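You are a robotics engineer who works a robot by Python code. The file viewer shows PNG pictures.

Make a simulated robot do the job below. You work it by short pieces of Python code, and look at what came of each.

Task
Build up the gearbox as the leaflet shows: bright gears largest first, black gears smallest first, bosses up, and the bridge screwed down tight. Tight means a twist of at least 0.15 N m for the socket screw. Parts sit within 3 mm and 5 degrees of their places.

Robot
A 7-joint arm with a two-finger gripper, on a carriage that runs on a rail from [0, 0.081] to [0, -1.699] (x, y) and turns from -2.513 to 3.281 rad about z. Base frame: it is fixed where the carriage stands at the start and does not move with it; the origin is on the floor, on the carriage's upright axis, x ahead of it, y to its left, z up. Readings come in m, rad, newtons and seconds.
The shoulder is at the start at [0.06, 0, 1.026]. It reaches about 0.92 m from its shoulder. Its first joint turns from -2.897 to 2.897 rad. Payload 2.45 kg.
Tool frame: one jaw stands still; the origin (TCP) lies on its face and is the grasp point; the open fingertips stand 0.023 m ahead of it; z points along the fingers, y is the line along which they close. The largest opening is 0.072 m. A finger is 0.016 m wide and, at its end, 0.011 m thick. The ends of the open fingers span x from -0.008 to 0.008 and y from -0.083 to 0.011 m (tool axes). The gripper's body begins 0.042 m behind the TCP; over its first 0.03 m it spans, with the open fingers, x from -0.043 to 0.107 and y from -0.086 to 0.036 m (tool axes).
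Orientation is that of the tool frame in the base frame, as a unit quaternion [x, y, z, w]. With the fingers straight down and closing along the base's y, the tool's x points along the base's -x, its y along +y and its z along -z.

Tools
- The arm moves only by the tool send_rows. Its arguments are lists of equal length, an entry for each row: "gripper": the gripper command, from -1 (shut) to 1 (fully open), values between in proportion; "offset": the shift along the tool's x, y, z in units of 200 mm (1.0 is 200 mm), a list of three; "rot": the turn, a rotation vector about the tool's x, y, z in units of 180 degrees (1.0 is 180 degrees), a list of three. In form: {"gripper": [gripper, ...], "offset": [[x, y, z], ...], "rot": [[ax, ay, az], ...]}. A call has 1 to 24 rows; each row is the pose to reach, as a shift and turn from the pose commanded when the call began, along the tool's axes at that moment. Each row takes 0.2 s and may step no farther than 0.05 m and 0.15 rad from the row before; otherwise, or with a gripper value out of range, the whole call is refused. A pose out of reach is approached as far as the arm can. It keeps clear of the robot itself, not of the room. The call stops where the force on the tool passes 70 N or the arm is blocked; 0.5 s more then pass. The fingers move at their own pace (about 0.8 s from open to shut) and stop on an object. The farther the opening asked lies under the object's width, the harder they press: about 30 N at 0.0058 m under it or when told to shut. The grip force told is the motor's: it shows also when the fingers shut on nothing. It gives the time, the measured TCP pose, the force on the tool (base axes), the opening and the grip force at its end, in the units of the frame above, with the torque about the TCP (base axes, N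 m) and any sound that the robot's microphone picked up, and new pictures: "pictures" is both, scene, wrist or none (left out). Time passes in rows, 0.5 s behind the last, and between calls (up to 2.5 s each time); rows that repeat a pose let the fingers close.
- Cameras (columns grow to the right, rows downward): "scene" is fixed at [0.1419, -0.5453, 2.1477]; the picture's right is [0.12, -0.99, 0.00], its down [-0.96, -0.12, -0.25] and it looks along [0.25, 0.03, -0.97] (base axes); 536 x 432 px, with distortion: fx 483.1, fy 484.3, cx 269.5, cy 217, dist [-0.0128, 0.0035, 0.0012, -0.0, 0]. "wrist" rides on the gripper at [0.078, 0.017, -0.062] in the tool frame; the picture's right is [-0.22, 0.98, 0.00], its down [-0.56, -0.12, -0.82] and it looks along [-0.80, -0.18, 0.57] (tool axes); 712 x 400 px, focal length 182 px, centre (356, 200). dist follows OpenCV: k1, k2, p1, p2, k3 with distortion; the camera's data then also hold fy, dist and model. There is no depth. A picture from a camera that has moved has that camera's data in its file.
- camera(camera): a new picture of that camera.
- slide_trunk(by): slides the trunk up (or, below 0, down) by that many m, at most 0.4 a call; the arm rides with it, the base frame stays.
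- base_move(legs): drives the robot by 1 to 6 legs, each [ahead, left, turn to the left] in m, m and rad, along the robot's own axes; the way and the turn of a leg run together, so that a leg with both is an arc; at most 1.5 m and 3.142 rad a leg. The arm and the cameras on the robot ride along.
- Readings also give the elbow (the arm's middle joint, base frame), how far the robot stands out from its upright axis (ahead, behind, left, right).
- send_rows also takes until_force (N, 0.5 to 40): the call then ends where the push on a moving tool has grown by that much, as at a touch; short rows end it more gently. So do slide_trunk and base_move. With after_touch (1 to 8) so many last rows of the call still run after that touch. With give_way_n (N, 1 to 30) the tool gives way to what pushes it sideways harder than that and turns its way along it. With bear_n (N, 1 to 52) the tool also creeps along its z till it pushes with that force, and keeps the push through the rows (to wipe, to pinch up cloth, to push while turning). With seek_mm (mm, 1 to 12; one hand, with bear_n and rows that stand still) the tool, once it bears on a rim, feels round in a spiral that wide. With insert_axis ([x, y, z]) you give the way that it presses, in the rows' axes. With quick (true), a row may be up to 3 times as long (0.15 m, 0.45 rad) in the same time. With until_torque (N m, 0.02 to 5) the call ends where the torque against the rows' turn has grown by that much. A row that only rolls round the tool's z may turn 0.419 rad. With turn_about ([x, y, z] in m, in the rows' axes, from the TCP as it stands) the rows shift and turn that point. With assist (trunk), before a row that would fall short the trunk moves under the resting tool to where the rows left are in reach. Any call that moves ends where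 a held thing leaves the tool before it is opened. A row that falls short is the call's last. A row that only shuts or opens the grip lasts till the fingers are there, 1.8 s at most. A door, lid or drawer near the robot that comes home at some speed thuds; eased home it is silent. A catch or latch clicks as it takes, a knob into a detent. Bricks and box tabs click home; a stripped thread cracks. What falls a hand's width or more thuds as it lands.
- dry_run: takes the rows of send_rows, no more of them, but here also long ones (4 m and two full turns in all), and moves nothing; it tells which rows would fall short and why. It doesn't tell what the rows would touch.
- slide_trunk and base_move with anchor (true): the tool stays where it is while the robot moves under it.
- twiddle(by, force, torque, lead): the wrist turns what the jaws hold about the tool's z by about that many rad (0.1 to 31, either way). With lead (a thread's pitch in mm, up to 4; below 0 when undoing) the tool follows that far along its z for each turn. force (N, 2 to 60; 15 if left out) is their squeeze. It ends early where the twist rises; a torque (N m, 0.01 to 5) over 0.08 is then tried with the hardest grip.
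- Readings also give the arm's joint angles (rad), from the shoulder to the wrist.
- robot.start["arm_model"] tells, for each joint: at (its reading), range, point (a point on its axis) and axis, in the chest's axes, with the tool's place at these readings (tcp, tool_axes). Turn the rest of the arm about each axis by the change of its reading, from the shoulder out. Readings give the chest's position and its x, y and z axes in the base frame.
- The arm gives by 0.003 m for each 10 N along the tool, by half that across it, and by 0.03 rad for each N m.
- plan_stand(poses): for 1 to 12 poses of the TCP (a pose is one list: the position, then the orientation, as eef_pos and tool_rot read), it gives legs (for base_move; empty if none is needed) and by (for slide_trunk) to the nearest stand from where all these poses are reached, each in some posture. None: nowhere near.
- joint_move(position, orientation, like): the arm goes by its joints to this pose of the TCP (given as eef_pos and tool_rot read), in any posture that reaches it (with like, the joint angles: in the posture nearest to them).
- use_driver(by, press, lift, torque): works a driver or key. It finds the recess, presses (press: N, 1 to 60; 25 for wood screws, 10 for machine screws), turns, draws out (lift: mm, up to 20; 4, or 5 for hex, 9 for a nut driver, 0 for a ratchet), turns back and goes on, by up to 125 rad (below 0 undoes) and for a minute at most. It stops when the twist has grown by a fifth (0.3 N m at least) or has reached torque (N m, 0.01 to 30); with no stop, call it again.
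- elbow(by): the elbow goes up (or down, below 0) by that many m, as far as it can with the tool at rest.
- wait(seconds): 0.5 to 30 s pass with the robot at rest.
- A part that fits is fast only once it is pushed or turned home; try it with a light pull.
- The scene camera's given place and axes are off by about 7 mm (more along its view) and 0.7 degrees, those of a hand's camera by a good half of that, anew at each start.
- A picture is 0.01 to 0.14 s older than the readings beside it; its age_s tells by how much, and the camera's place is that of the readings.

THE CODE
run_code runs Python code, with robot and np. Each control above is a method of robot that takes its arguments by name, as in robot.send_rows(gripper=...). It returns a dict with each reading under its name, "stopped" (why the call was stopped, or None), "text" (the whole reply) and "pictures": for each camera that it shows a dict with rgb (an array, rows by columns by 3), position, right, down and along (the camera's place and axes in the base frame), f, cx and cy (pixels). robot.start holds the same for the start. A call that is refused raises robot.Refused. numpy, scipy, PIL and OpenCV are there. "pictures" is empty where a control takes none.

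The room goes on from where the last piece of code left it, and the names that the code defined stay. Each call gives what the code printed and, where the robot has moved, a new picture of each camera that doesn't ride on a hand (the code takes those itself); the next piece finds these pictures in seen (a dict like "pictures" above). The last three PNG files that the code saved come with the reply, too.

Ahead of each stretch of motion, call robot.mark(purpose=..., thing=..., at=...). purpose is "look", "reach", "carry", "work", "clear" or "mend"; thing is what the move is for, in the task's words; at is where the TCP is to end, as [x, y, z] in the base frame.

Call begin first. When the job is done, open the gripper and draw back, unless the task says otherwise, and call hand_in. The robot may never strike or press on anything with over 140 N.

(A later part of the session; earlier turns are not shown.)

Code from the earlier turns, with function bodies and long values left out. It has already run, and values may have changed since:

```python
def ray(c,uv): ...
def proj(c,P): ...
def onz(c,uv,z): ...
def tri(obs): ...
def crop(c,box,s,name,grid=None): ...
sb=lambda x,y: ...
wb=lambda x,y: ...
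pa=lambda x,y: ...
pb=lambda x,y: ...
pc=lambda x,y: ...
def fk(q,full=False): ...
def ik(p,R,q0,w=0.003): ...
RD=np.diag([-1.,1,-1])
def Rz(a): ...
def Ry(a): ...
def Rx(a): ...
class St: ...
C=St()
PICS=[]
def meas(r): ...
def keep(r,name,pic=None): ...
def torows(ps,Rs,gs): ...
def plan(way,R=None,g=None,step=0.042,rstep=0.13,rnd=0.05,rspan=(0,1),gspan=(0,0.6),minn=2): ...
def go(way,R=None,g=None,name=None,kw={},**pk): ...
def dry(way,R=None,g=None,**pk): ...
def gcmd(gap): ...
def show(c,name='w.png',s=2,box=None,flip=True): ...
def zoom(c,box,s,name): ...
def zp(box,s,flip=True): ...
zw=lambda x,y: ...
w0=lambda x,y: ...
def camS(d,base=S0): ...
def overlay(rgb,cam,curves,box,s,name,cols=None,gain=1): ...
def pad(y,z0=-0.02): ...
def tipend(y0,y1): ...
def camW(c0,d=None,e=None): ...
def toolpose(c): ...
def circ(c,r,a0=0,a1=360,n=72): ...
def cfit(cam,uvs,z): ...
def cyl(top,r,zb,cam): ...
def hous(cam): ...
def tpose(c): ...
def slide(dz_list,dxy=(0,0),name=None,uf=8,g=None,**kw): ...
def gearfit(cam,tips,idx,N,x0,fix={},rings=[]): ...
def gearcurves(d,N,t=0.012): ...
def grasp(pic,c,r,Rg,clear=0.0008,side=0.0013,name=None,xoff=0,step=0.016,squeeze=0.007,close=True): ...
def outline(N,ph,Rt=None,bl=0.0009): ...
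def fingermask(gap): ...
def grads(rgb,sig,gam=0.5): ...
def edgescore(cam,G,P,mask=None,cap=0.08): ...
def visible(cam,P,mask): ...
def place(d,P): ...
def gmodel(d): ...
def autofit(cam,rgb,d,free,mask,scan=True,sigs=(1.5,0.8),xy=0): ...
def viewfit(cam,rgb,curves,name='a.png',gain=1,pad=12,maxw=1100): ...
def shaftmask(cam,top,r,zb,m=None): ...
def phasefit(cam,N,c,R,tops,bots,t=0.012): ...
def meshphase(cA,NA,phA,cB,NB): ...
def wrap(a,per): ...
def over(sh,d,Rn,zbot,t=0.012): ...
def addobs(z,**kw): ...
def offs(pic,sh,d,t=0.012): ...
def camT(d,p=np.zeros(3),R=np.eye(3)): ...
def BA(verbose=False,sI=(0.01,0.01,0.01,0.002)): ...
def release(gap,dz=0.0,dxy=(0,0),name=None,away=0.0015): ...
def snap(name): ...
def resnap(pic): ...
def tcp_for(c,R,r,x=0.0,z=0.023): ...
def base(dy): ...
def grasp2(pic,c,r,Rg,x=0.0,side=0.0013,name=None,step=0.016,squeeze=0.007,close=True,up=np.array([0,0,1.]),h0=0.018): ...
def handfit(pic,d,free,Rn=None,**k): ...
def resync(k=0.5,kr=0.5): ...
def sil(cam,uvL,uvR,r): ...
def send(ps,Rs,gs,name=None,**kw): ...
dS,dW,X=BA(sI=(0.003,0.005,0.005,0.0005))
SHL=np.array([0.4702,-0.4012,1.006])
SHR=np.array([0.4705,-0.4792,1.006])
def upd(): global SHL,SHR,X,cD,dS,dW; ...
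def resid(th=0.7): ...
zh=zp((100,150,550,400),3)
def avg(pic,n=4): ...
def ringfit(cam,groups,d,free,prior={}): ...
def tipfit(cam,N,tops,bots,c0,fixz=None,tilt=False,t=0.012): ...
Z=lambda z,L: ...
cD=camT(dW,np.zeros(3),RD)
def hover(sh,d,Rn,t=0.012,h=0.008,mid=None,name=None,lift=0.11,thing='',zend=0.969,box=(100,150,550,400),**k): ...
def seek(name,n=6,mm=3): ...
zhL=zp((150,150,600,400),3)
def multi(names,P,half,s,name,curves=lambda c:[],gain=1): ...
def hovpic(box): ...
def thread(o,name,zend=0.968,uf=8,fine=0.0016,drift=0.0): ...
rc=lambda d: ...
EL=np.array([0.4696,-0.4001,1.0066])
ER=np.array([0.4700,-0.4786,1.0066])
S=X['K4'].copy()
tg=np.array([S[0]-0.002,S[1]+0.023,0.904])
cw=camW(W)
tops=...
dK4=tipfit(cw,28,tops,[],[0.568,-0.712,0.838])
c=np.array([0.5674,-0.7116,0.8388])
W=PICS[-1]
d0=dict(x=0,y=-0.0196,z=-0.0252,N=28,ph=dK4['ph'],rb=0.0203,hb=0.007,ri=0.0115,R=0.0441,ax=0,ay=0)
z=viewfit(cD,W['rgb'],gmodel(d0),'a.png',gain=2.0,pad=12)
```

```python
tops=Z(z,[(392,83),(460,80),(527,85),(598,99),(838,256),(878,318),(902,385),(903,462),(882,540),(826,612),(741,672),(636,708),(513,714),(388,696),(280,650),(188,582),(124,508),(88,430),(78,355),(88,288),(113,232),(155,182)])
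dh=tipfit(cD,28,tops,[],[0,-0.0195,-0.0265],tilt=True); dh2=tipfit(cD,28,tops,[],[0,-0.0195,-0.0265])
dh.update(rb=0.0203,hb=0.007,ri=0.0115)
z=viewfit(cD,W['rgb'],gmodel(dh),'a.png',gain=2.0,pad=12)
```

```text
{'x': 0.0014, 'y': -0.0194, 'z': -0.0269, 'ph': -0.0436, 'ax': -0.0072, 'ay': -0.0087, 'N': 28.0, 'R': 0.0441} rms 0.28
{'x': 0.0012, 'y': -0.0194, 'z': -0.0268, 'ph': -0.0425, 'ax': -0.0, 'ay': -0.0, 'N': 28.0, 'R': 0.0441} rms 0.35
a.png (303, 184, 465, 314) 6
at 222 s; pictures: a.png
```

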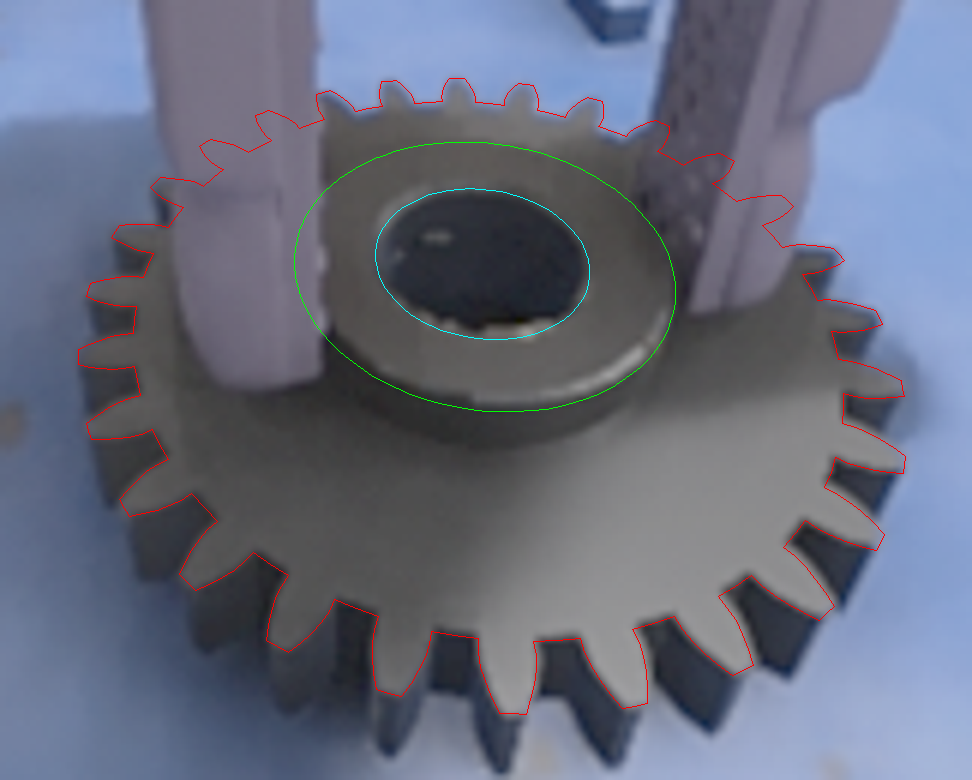

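```python
dh.update(x=0.0007,y=-0.0194,z=-0.0262,ax=0,ay=0)
W=hover(ER,dh,RD,t=0.012,h=0.009,name='k4c',lift=0.20,thing='fourth black gear',zend=1.007,step=0.036)
z=viewfit(cD,W['rgb'],gmodel(dh),'b.png',gain=1.8,pad=20)
```

```text
k4c stop None pos [ 0.468  -0.4597  1.0564] err mm [-1.3 -0.5  2.6] rot err deg [0.46 0.34 0.  ] F [-0.7, 0.3, -4.8] T [0.09, 0.02, 0.0] gap 0.0388 grip 29.6 q [-0.117, 0.251, 0.03, 1.993, -0.283, 1.058, -0.134] []
b.png (295, 176, 474, 322) 6
at 225 s; pictures: scene, a.png, b.png
```

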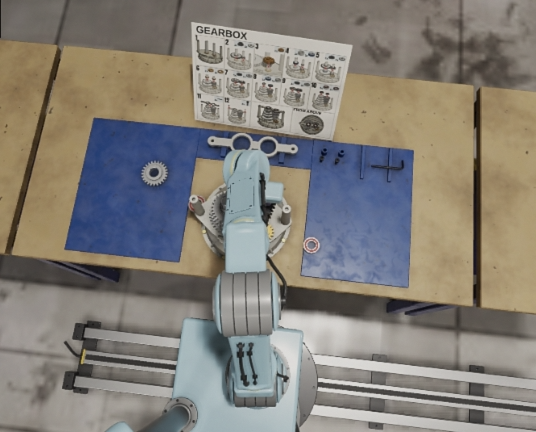

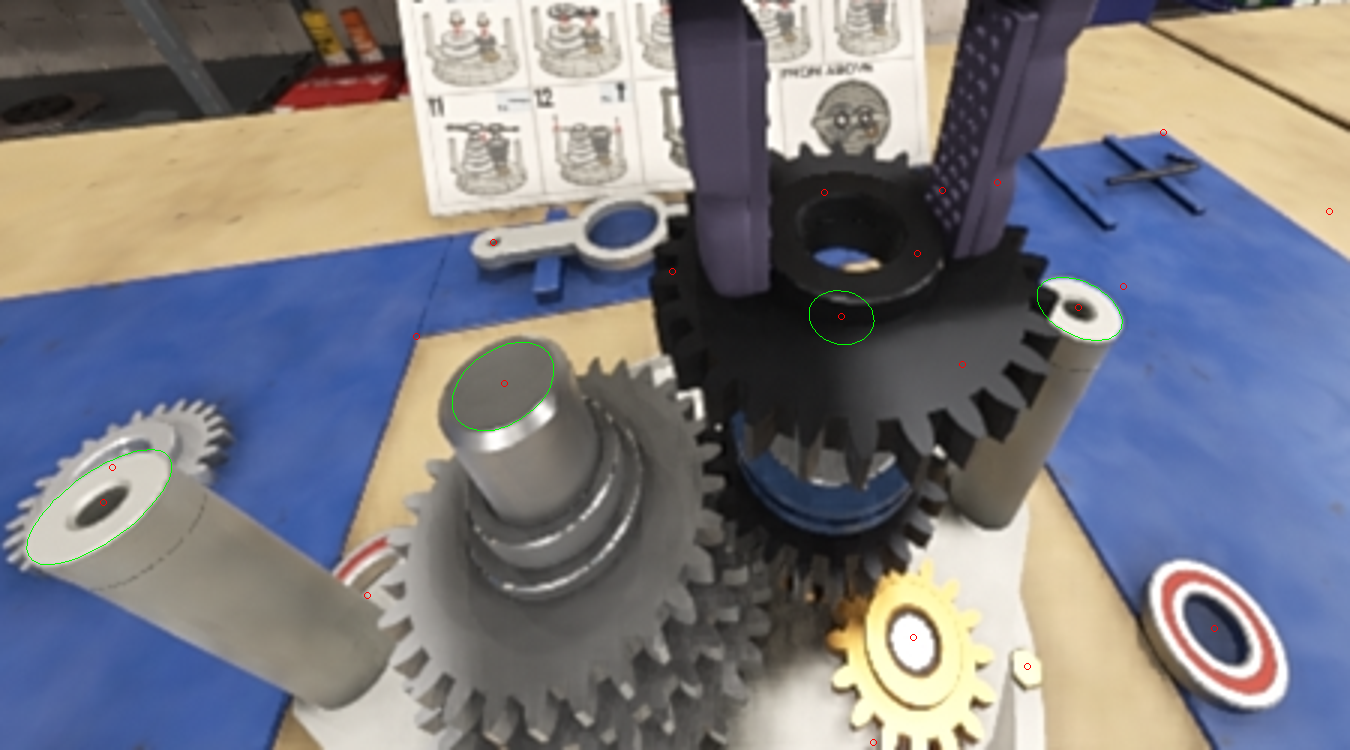

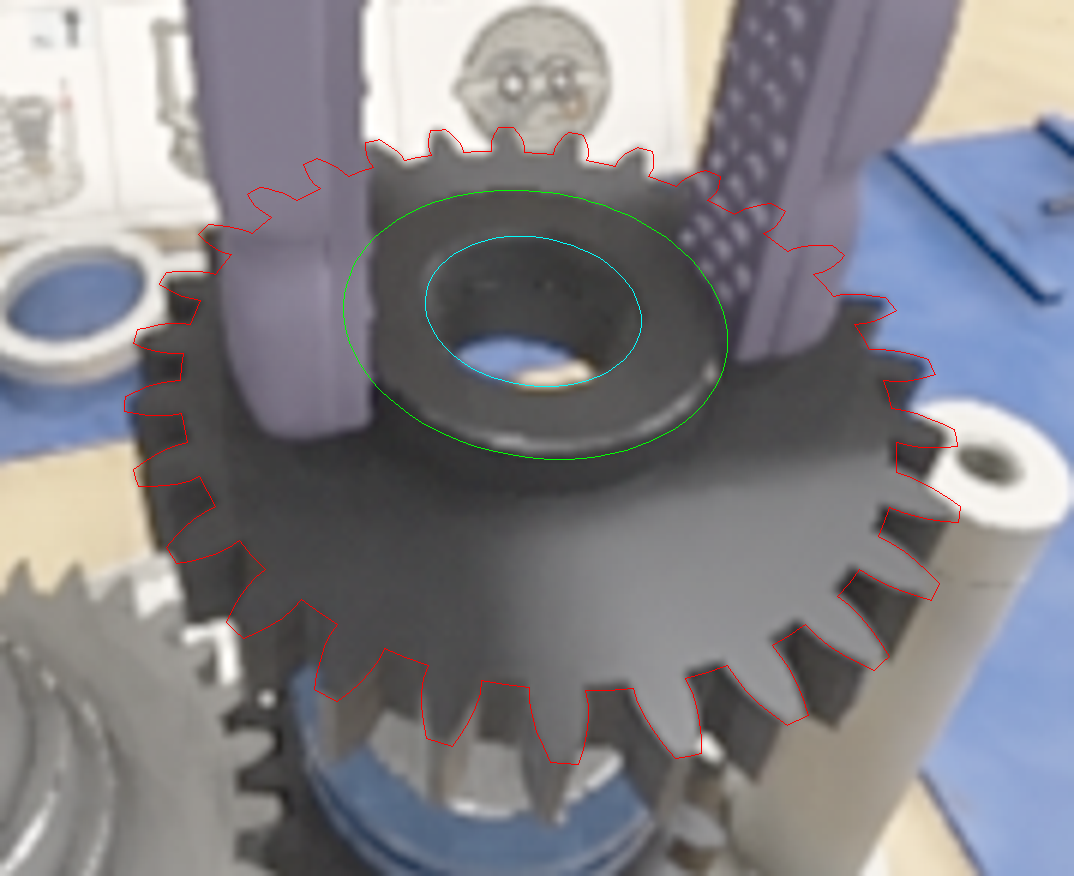

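```python
addobs(zh,postL=(101,507),postR=(1079,310),shL=(503,386),pin=(914,641),redR=(1214,631),bolt4=(1027,669),brL=(493,243),matL_in=(416,337))
upd(); o=offs(W,ER,dh); print(C.p,tpose(W)[0])
```

```text
scene [-0.0009 -0.0053  0.0125  0.0035  0.0032 -0.0113] -0.00017051829029753626 wrist [ 0.0013 -0.0008 -0.001  -0.0048  0.001  -0.0096 -0.0003  0.0009 -0.002  -0.0001  0.001 ] [0.0005 0.0004 0.0006 0.0012 0.0019 0.001  0.0018 0.0029 0.0037 0.0004] rms 0.7398473226223248 cost 148.85942113089789
{'shR': array([ 0.47  , -0.4792,  1.0064]), 'shL': array([ 0.4689, -0.4004,  1.0068]), 'postL': array([ 0.4695, -0.3147,  0.9907]), 'postR': array([ 0.4698, -0.5516,  0.9903])} [ 0.4694 -0.4008  1.0066] [ 0.4695 -0.4788  1.0066]
part underside [ 0.47   -0.479   1.0175] shaft [ 0.47   -0.4786  1.0066] shift mm [ -0.    0.4 -10.9] e [ 0.0006 -0.0001  0.0003 -0.0008  0.0001  0.0001]
[ 0.4693 -0.4592  1.0538] [ 0.4695 -0.4598  1.0558]
at 225 s; pictures: none, as the robot has not moved
```

```python
r=thread(np.array([-0.0002,0.0004,-0.0100]),'k4d',zend=1.002,uf=9)
W=PICS[-1]; show(W)
```

```text
k4d stop stopped in row 12: the force on the tool changed by as much as was asked; the commanded pose now lies on the row's line, as far along as the tool got pos [ 0.4691 -0.459   1.0084] err mm [ 0.  -0.2  6.4] rot err deg [-0.11  0.46  0.11] F [-1.0, -0.6, -3.7] T [0.08, -0.01, 0.0] gap 0.0385 grip 28.2 q [-0.126, 0.319, 0.028, 2.063, -0.246, 0.892, -0.07] ["stopped in row 12: the force on the tool changed by as much as was asked; the commanded pose now lies on the row's line, as far along as the tool got"]
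at 229 s; pictures: scene, w.png
```

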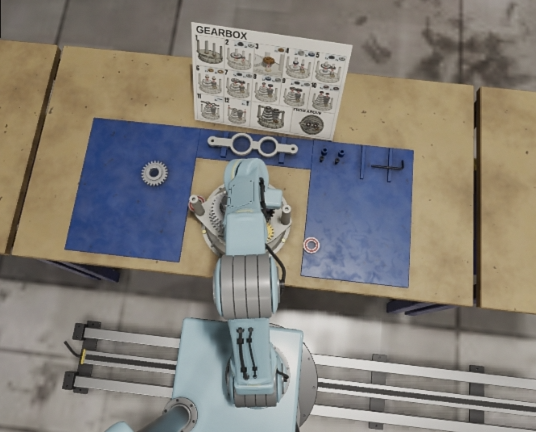

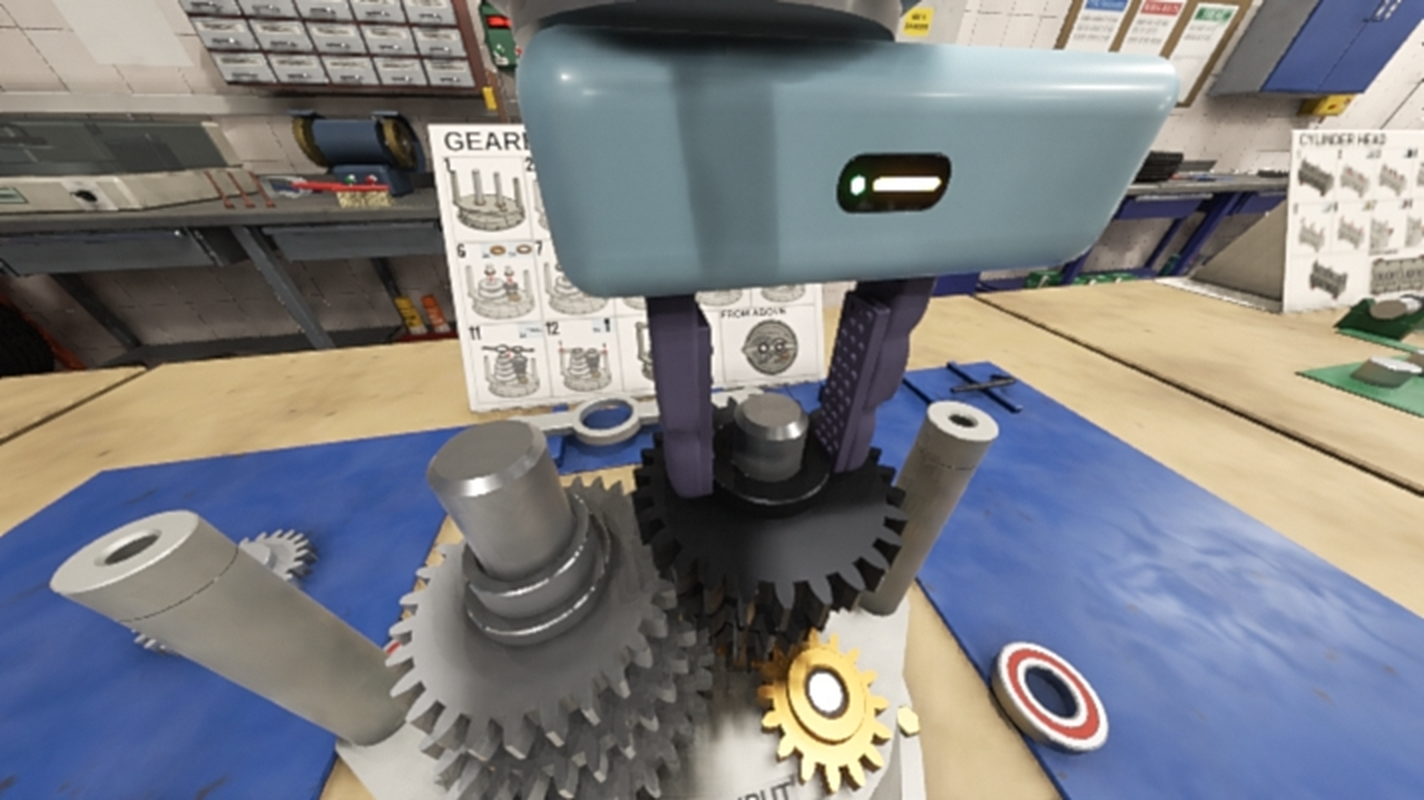

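```python
robot.mark(purpose='clear',thing='fourth black gear',at=[0.469,-0.456,1.06])
r=release(0.050,name='k4e',away=0.003,dz=0.0007)
W=PICS[-1]; avg(W,3); cw=camW(W)
d0=dict(x=ER[0],y=ER[1],z=0.981,ph=-0.043,N=28,R=0.0441)
z=viewfit(cw,W['rgb'],[circ([*ER[:2],0.981],0.048)],'a.png',gain=2.0,pad=10)
```

```text
k4e stop None pos [ 0.4694 -0.4568  1.0065] err mm [ 0.3 -1.  -1.2] rot err deg [0.   0.11 0.  ] F [0.7, 0.1, -0.3] T [-0.01, 0.03, 0.01] gap 0.0496 grip 0.0 q [-0.129, 0.321, 0.03, 2.063, -0.243, 0.883, -0.061] []
[]
a.png (303, 184, 476, 320) 6
at 230 s; pictures: scene, a.png
```

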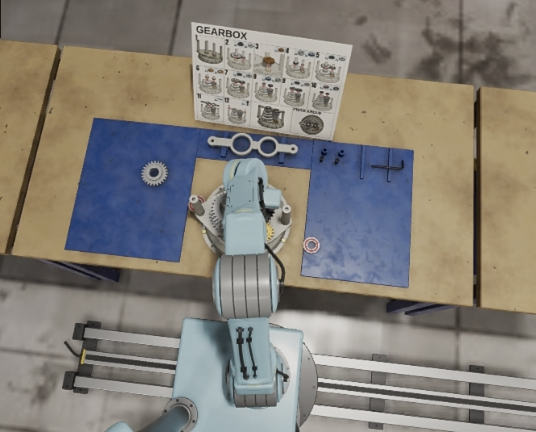

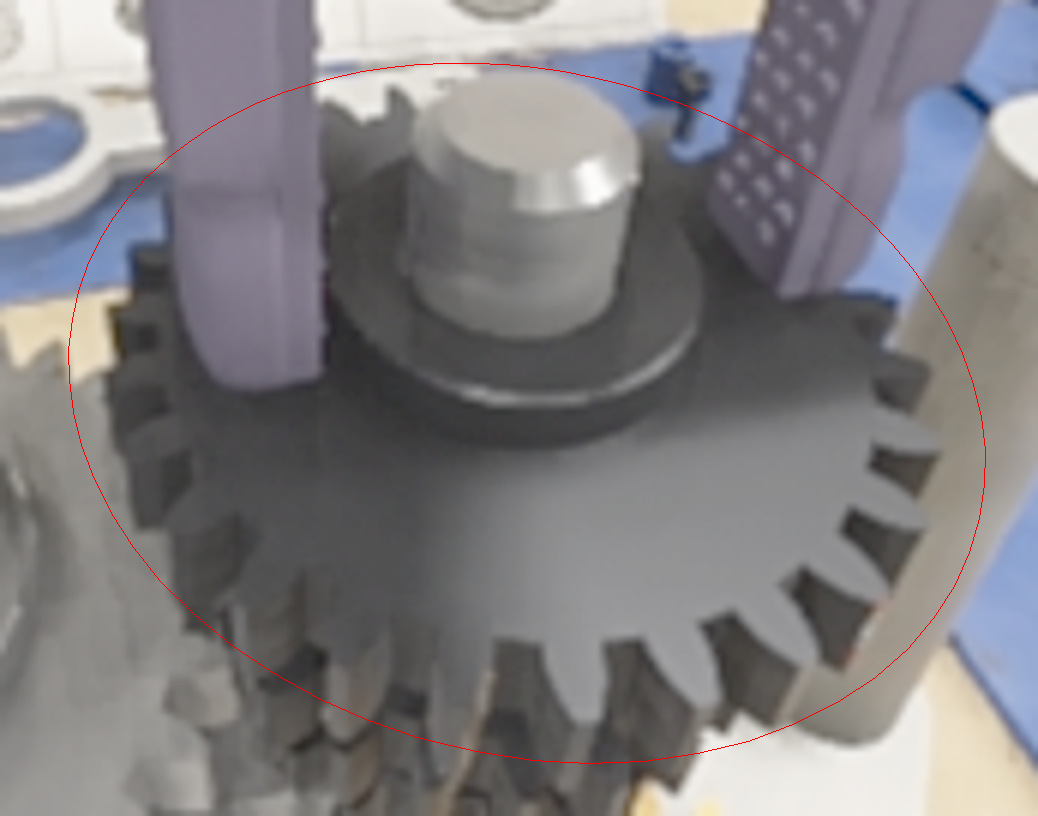

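```python
tops=Z(z,[(897,305),(930,372),(940,447),(927,523),(885,598),(812,662),(708,707),(586,722),(168,528),(106,378),(110,310),(133,245),(397,88)])
gK4=tipfit(cw,28,tops,[],[ER[0],ER[1],0.981])
z=viewfit(cw,W['rgb'],gmodel(gK4),'b.png',gain=2.0,pad=12)
B4=X['B4'].copy(); print(B4)
tg=np.array([B4[0]-0.002,B4[1]+0.026,0.905])
robot.mark(purpose='reach',thing='fourth bright gear',at=[0.579,-0.135,0.862])
r=go([C.p+[0,0,0.06],[0.54,-0.24,1.06],tg+[0,0,0.06],tg],RD,gcmd(0.056),name='b4a',rnd=0.04,gspan=(0.3,0.8))
W=PICS[-1]; avg(W,3); show(W); cw=camW(W)
d0=dict(x=B4[0],y=B4[1],z=0.8375,N=24,ph=0,rb=0.0226,hb=0.007,ri=0.014)
dB4=autofit(cw,W['rgb'],d0,['x','y','z','ph'],fingermask(W['gap']),scan=True,xy=2)
z=viewfit(cw,W['rgb'],gmodel(dB4),'a.png',pad=14)
```

```text
{'x': 0.4695, 'y': -0.4785, 'z': 0.9807, 'ph': 0.0164, 'ax': 0.0, 'ay': 0.0, 'N': 28.0, 'R': 0.0441} rms 0.31
b.png (308, 185, 471, 315) 6
[ 0.5785 -0.1584  0.843 ]
b4a stop None pos [ 0.5773 -0.1308  0.906 ] err mm [0.8 1.6 1. ] rot err deg [ 0.    0.11 -0.11] F [-0.6, 0.1, 0.3] T [-0.03, 0.04, 0.02] gap 0.0559 grip 0.2 q [-0.6, 0.96, 0.084, 1.175, -0.405, 1.189, 0.372] []
{'x': 0.5772, 'y': -0.1579, 'z': 0.8379, 'N': 24.0, 'ph': 0.1375, 'rb': 0.0226, 'hb': 0.007, 'ri': 0.014}
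a.png (325, 220, 451, 336) 7
at 233 s; pictures: scene, b.png, w.png, a.png
```

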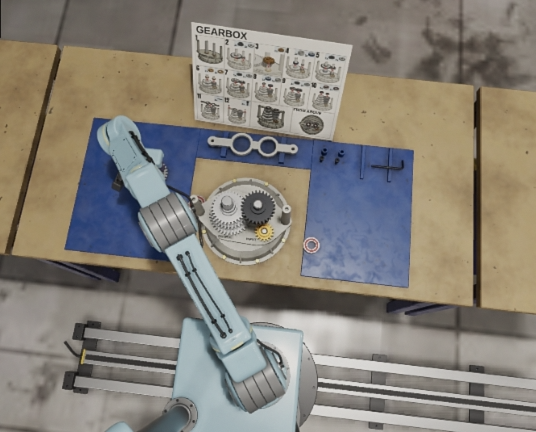

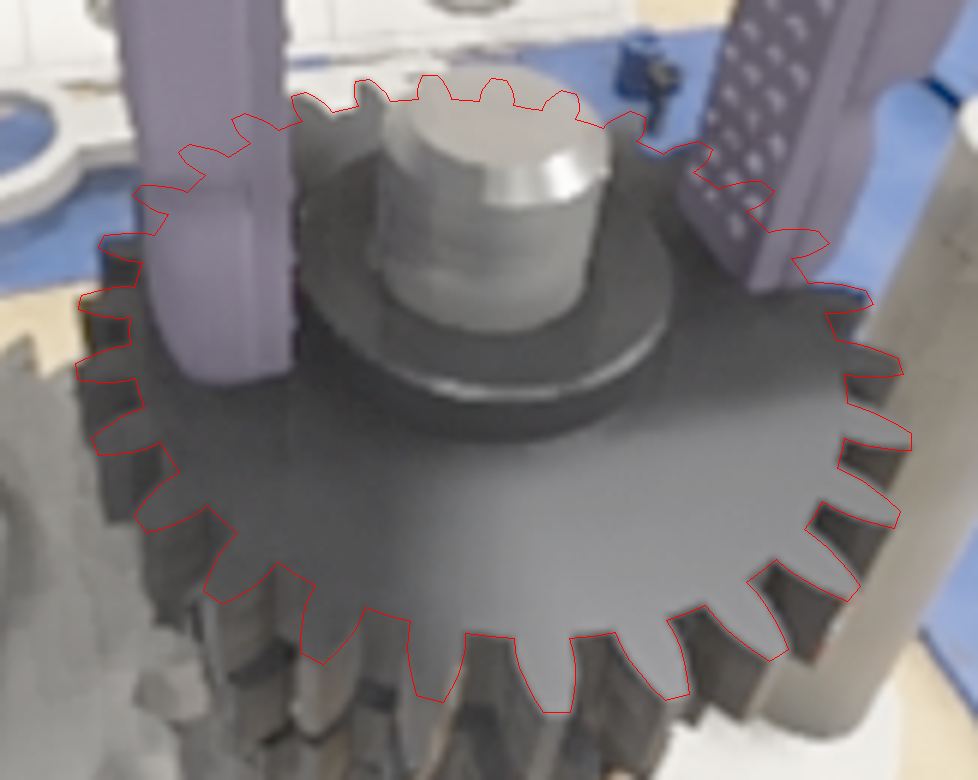

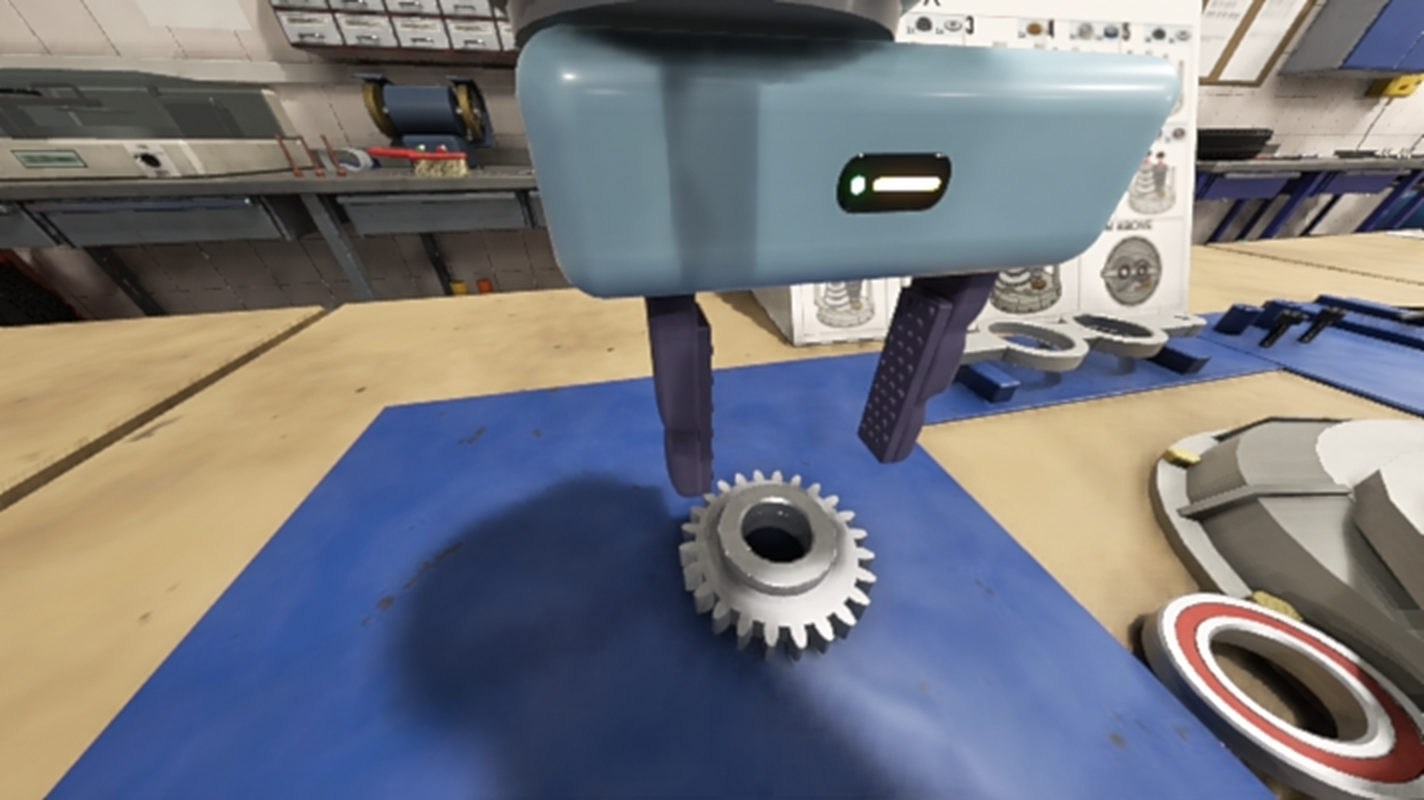

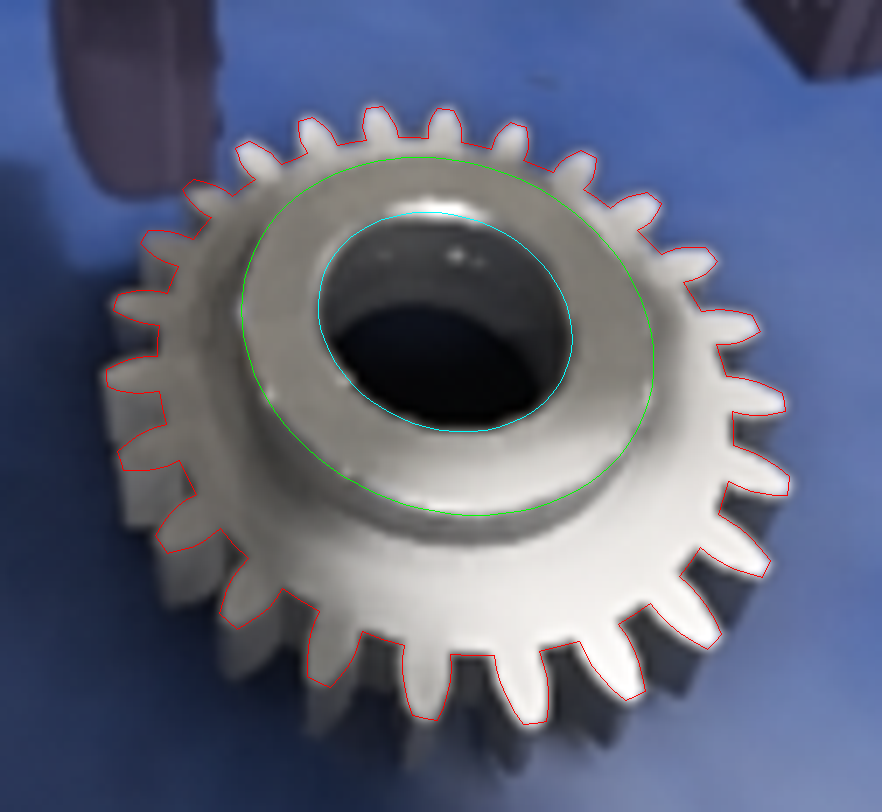

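```python
Wb4=W
phB=meshphase(SHR,28,0.0164,SHL,24); P=2*np.pi/24
dl=(phB-dB4['ph']+P/2)%P-P/2; print(phB%P,np.degrees(dl))
Rg=Rz(-np.degrees(dl))@RD
c=np.array([dB4['x']-0.0001,dB4['y'],0.8391])
r=grasp2(W,c,0.0230,Rg,name='b4b',side=0.0015)
W=PICS[-1]; avg(W,3); Wb4b=W
d0=dict(x=0,y=-0.0222,z=-0.0255,N=24,ph=phB%P,rb=0.0226,hb=0.007,ri=0.014,ax=0,ay=0)
dh=autofit(cD,W['rgb'],d0,['x','y','z','ph','ax','ay'],fingermask(W['gap']),scan=True)
z=viewfit(cD,W['rgb'],gmodel(dh),'a.png',pad=12); show(W)
```

```text
0.11379085847527576 -1.3610906763493293
b4b stop None pos [ 0.5762 -0.1364  0.8624] err mm [ 0.3 -1.   1. ] rot err deg [ 0.11  0.23 -0.22] F [0.8, 0.1, 0.5] T [-0.14, -0.05, -0.02] gap 0.0452 grip 29.8 q [-0.592, 1.012, 0.089, 1.208, -0.384, 1.086, 0.386] []
{'x': 0.0007, 'y': -0.0225, 'z': -0.0251, 'N': 24.0, 'ph': 0.1145, 'rb': 0.0226, 'hb': 0.007, 'ri': 0.014, 'ax': 0.0004, 'ay': -0.0111}
a.png (317, 186, 460, 299) 7
at 235 s; pictures: scene, a.png, w.png
```

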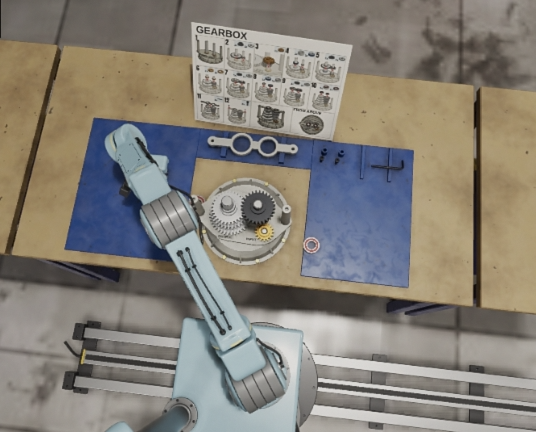

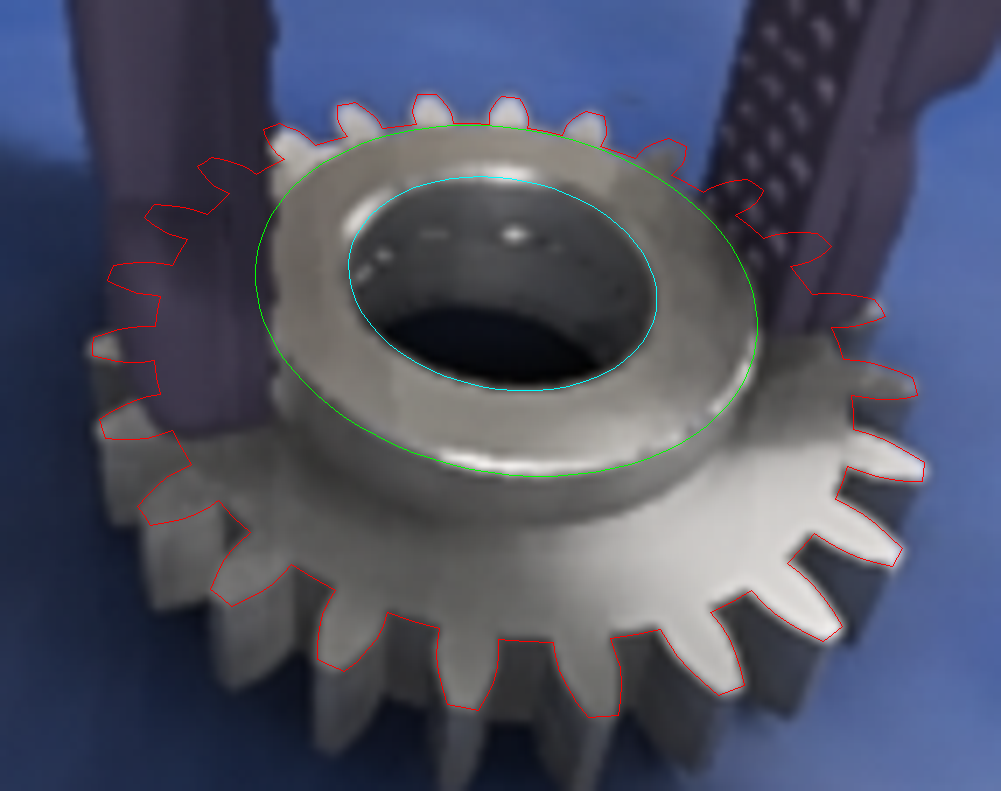

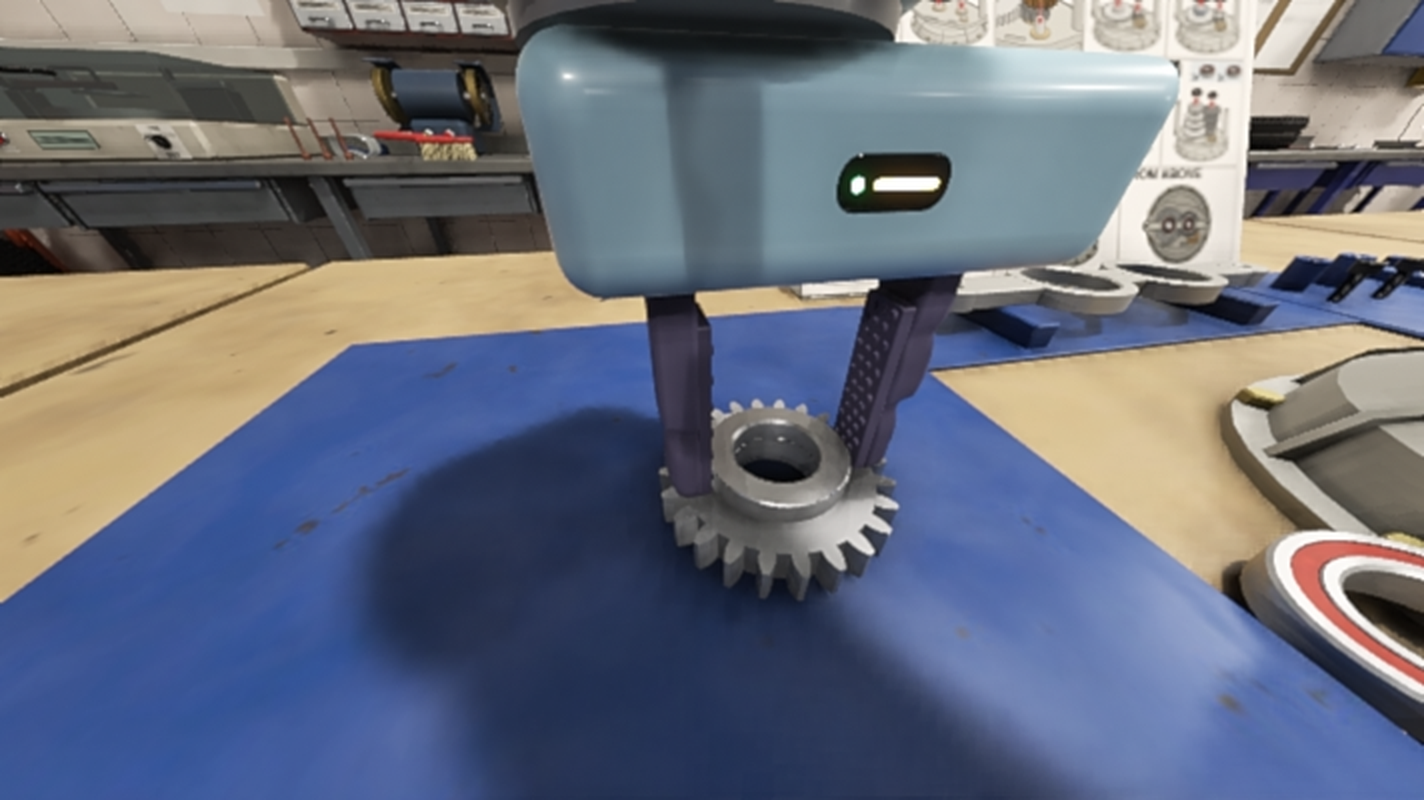

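```python
W=hover(EL,dh,RD,t=0.012,h=0.009,name='b4c',lift=0.19,mid=[0.53,-0.25,1.075],thing='fourth bright gear',zend=1.006,box=(150,150,600,400))
dh=autofit(cD,W['rgb'],dh,['x','y','z','ph','ax','ay'],fingermask(W['gap']),scan=False)
cw=camW(W)
overlay(W['rgb'],cw,gmodel(gK4),(400,200,540,320),7,'b.png',gain=2.0)
```

```text
TEXT time_s: 236.5 | eef_pos: [0.5706, -0.149, 1.0409] | tool_rot: [-0.005, 1.0, 0.002, 0.0] | contact_force: [-0.2, -1.0, 1.9] | torque: [0.02, -0.03, 0.0] | finger_gap: 0.0 | grip_force: 19.8 | 
b4c stop stopped in row 7: the held thing left the tool; the commanded pose is now the measured one pos [ 0.5706 -0.149   1.0409] err mm [101.7 228.6 -11.8] rot err deg [ 0.23 -0.    0.57] F [-0.2, -1.0, 1.9] T [0.02, -0.03, 0.0] gap 0.0 grip 19.8 q [-0.595, 0.784, 0.066, 1.108, -0.475, 1.485, 0.22] ['heard: thud', 'stopped in row 7: the held thing left the tool; the commanded pose is now the measured one']
{'x': -0.0008, 'y': -0.0214, 'z': -0.026, 'N': 24.0, 'ph': 0.0726, 'rb': 0.0226, 'hb': 0.007, 'ri': 0.014, 'ax': 0.0163, 'ay': 0.1019}
at 237 s; pictures: scene, a.png, b.png
```

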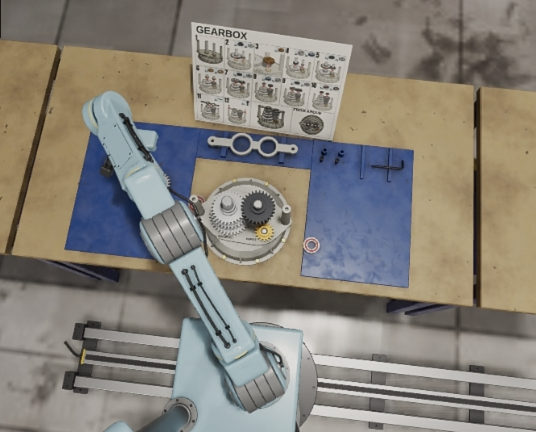

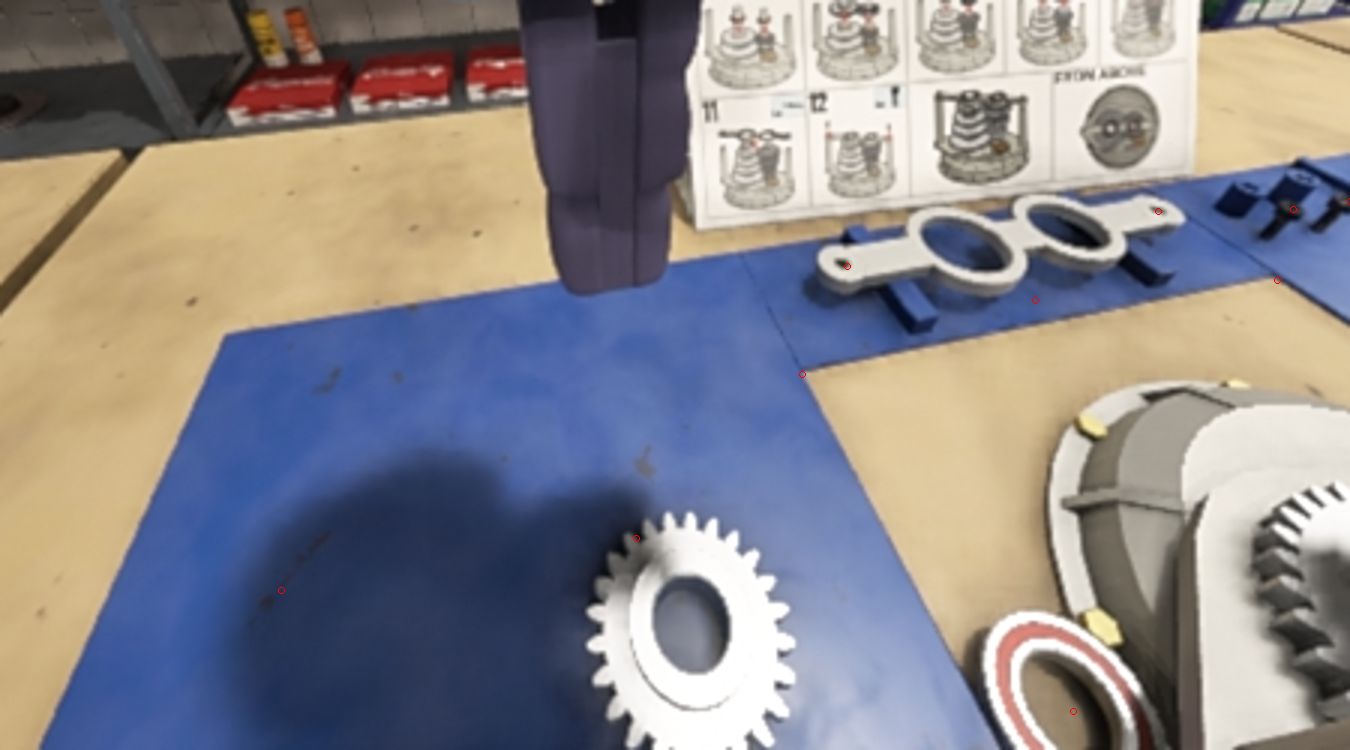

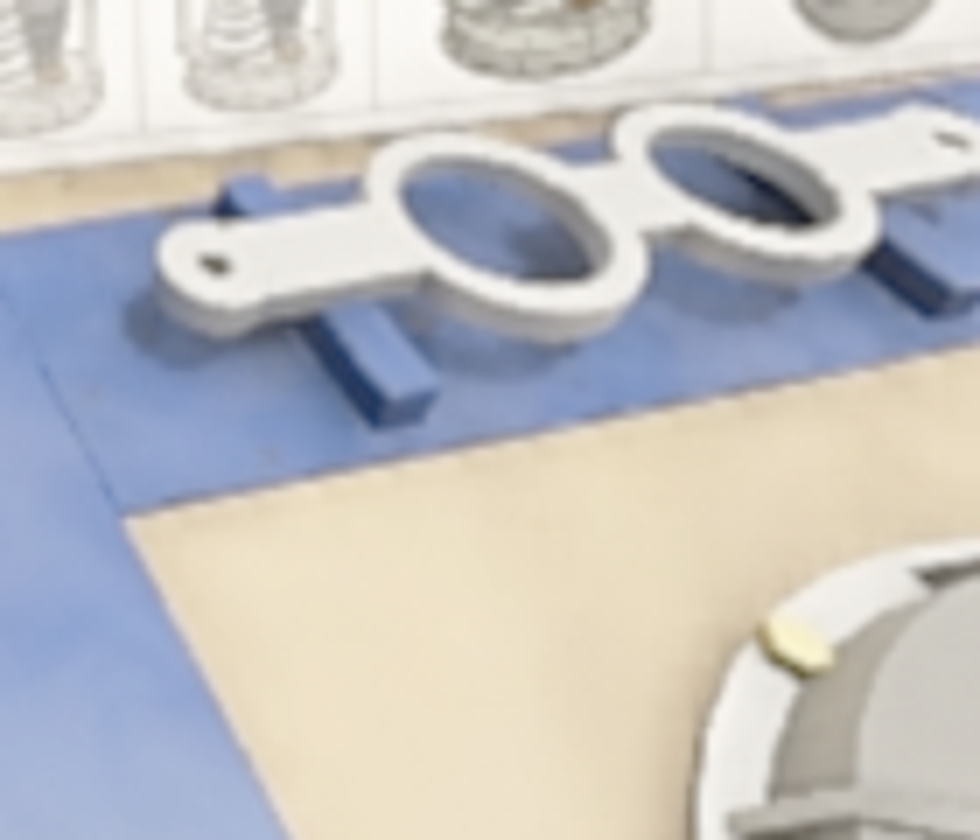

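```python
W=PICS[-1]; show(W); cw=camW(W)
p=onz(cw,zhL(692,625),0.845); print(p)
d0=dict(x=p[0][0],y=p[0][1],z=0.838,N=24,ph=0,rb=0.0226,hb=0.007,ri=0.014)
dB4=autofit(cw,W['rgb'],d0,['x','y','ph'],fingermask(0.0),scan=True,xy=2)
z=viewfit(cw,W['rgb'],gmodel(dB4),'a.png',pad=14)
print(C.p,C.g)
```

```text
[[ 0.5471 -0.1717  0.845 ]]
{'x': 0.5484, 'y': -0.1718, 'z': 0.838, 'N': 24.0, 'ph': 0.2012, 'rb': 0.0226, 'hb': 0.007, 'ri': 0.014}
a.png (331, 306, 428, 400) 9
[ 0.5706 -0.149   1.0409] -1.0
at 237 s; pictures: w.png, a.png
```

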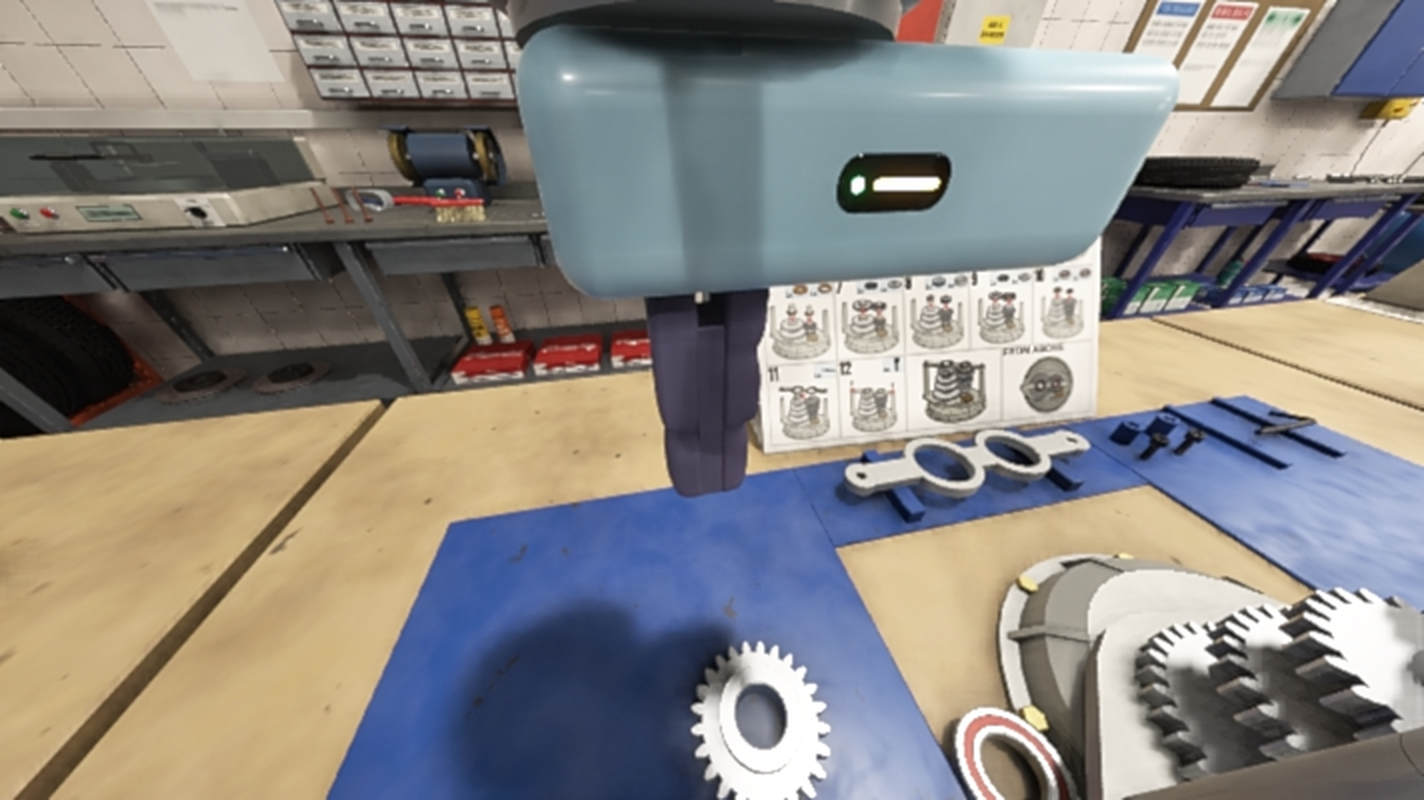

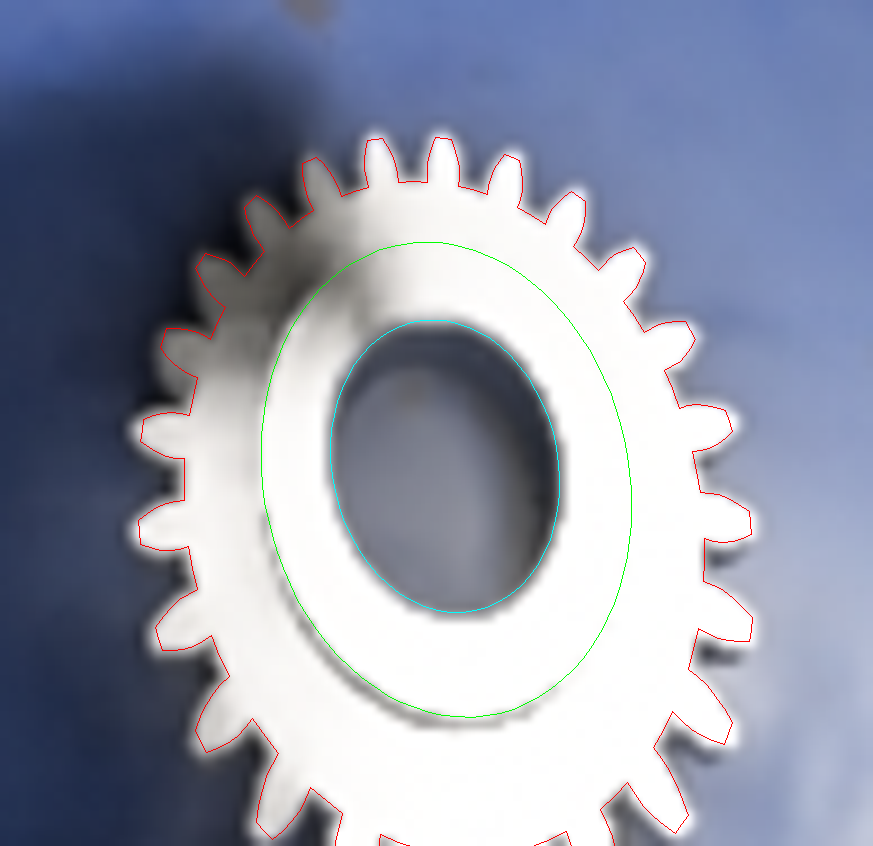

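```python
dl=(phB-dB4['ph']+P/2)%P-P/2; print(np.degrees(dl))
Rg=Rz(-np.degrees(dl))@RD
tg=tcp_for([dB4['x']-0.001,dB4['y'],0.868],Rg,0.026)
robot.mark(purpose='mend',thing='fourth bright gear',at=[0.547,-0.148,0.862])
r=go([tg+[0,0,0.05],tg],Rg,gcmd(0.0525),name='b4e',rnd=0.04,gspan=(0,0.5))
W=PICS[-1]; avg(W,3); cw=camW(W); Wb4c=W
dB4=autofit(cw,W['rgb'],dB4,['x','y','z','ph'],fingermask(W['gap']),scan=True,xy=1)
z=viewfit(cw,W['rgb'],gmodel(dB4),'a.png',pad=14); show(W)
```

```text
-5.006904220015724
b4e stop None pos [ 0.5482 -0.1444  0.8883] err mm [ 3.1  1.5 -2.7] rot err deg [ 0.22  0.12 -0.08] F [0.2, 0.6, -0.8] T [0.0, -0.01, 0.02] gap 0.0527 grip 0.1 q [-0.602, 0.904, 0.091, 1.361, -0.361, 1.028, 0.358] []
{'x': 0.5465, 'y': -0.1708, 'z': 0.8393, 'N': 24.0, 'ph': 0.1998, 'rb': 0.0226, 'hb': 0.007, 'ri': 0.014}
a.png (323, 208, 459, 329) 7
at 238 s; pictures: scene, a.png, w.png
```

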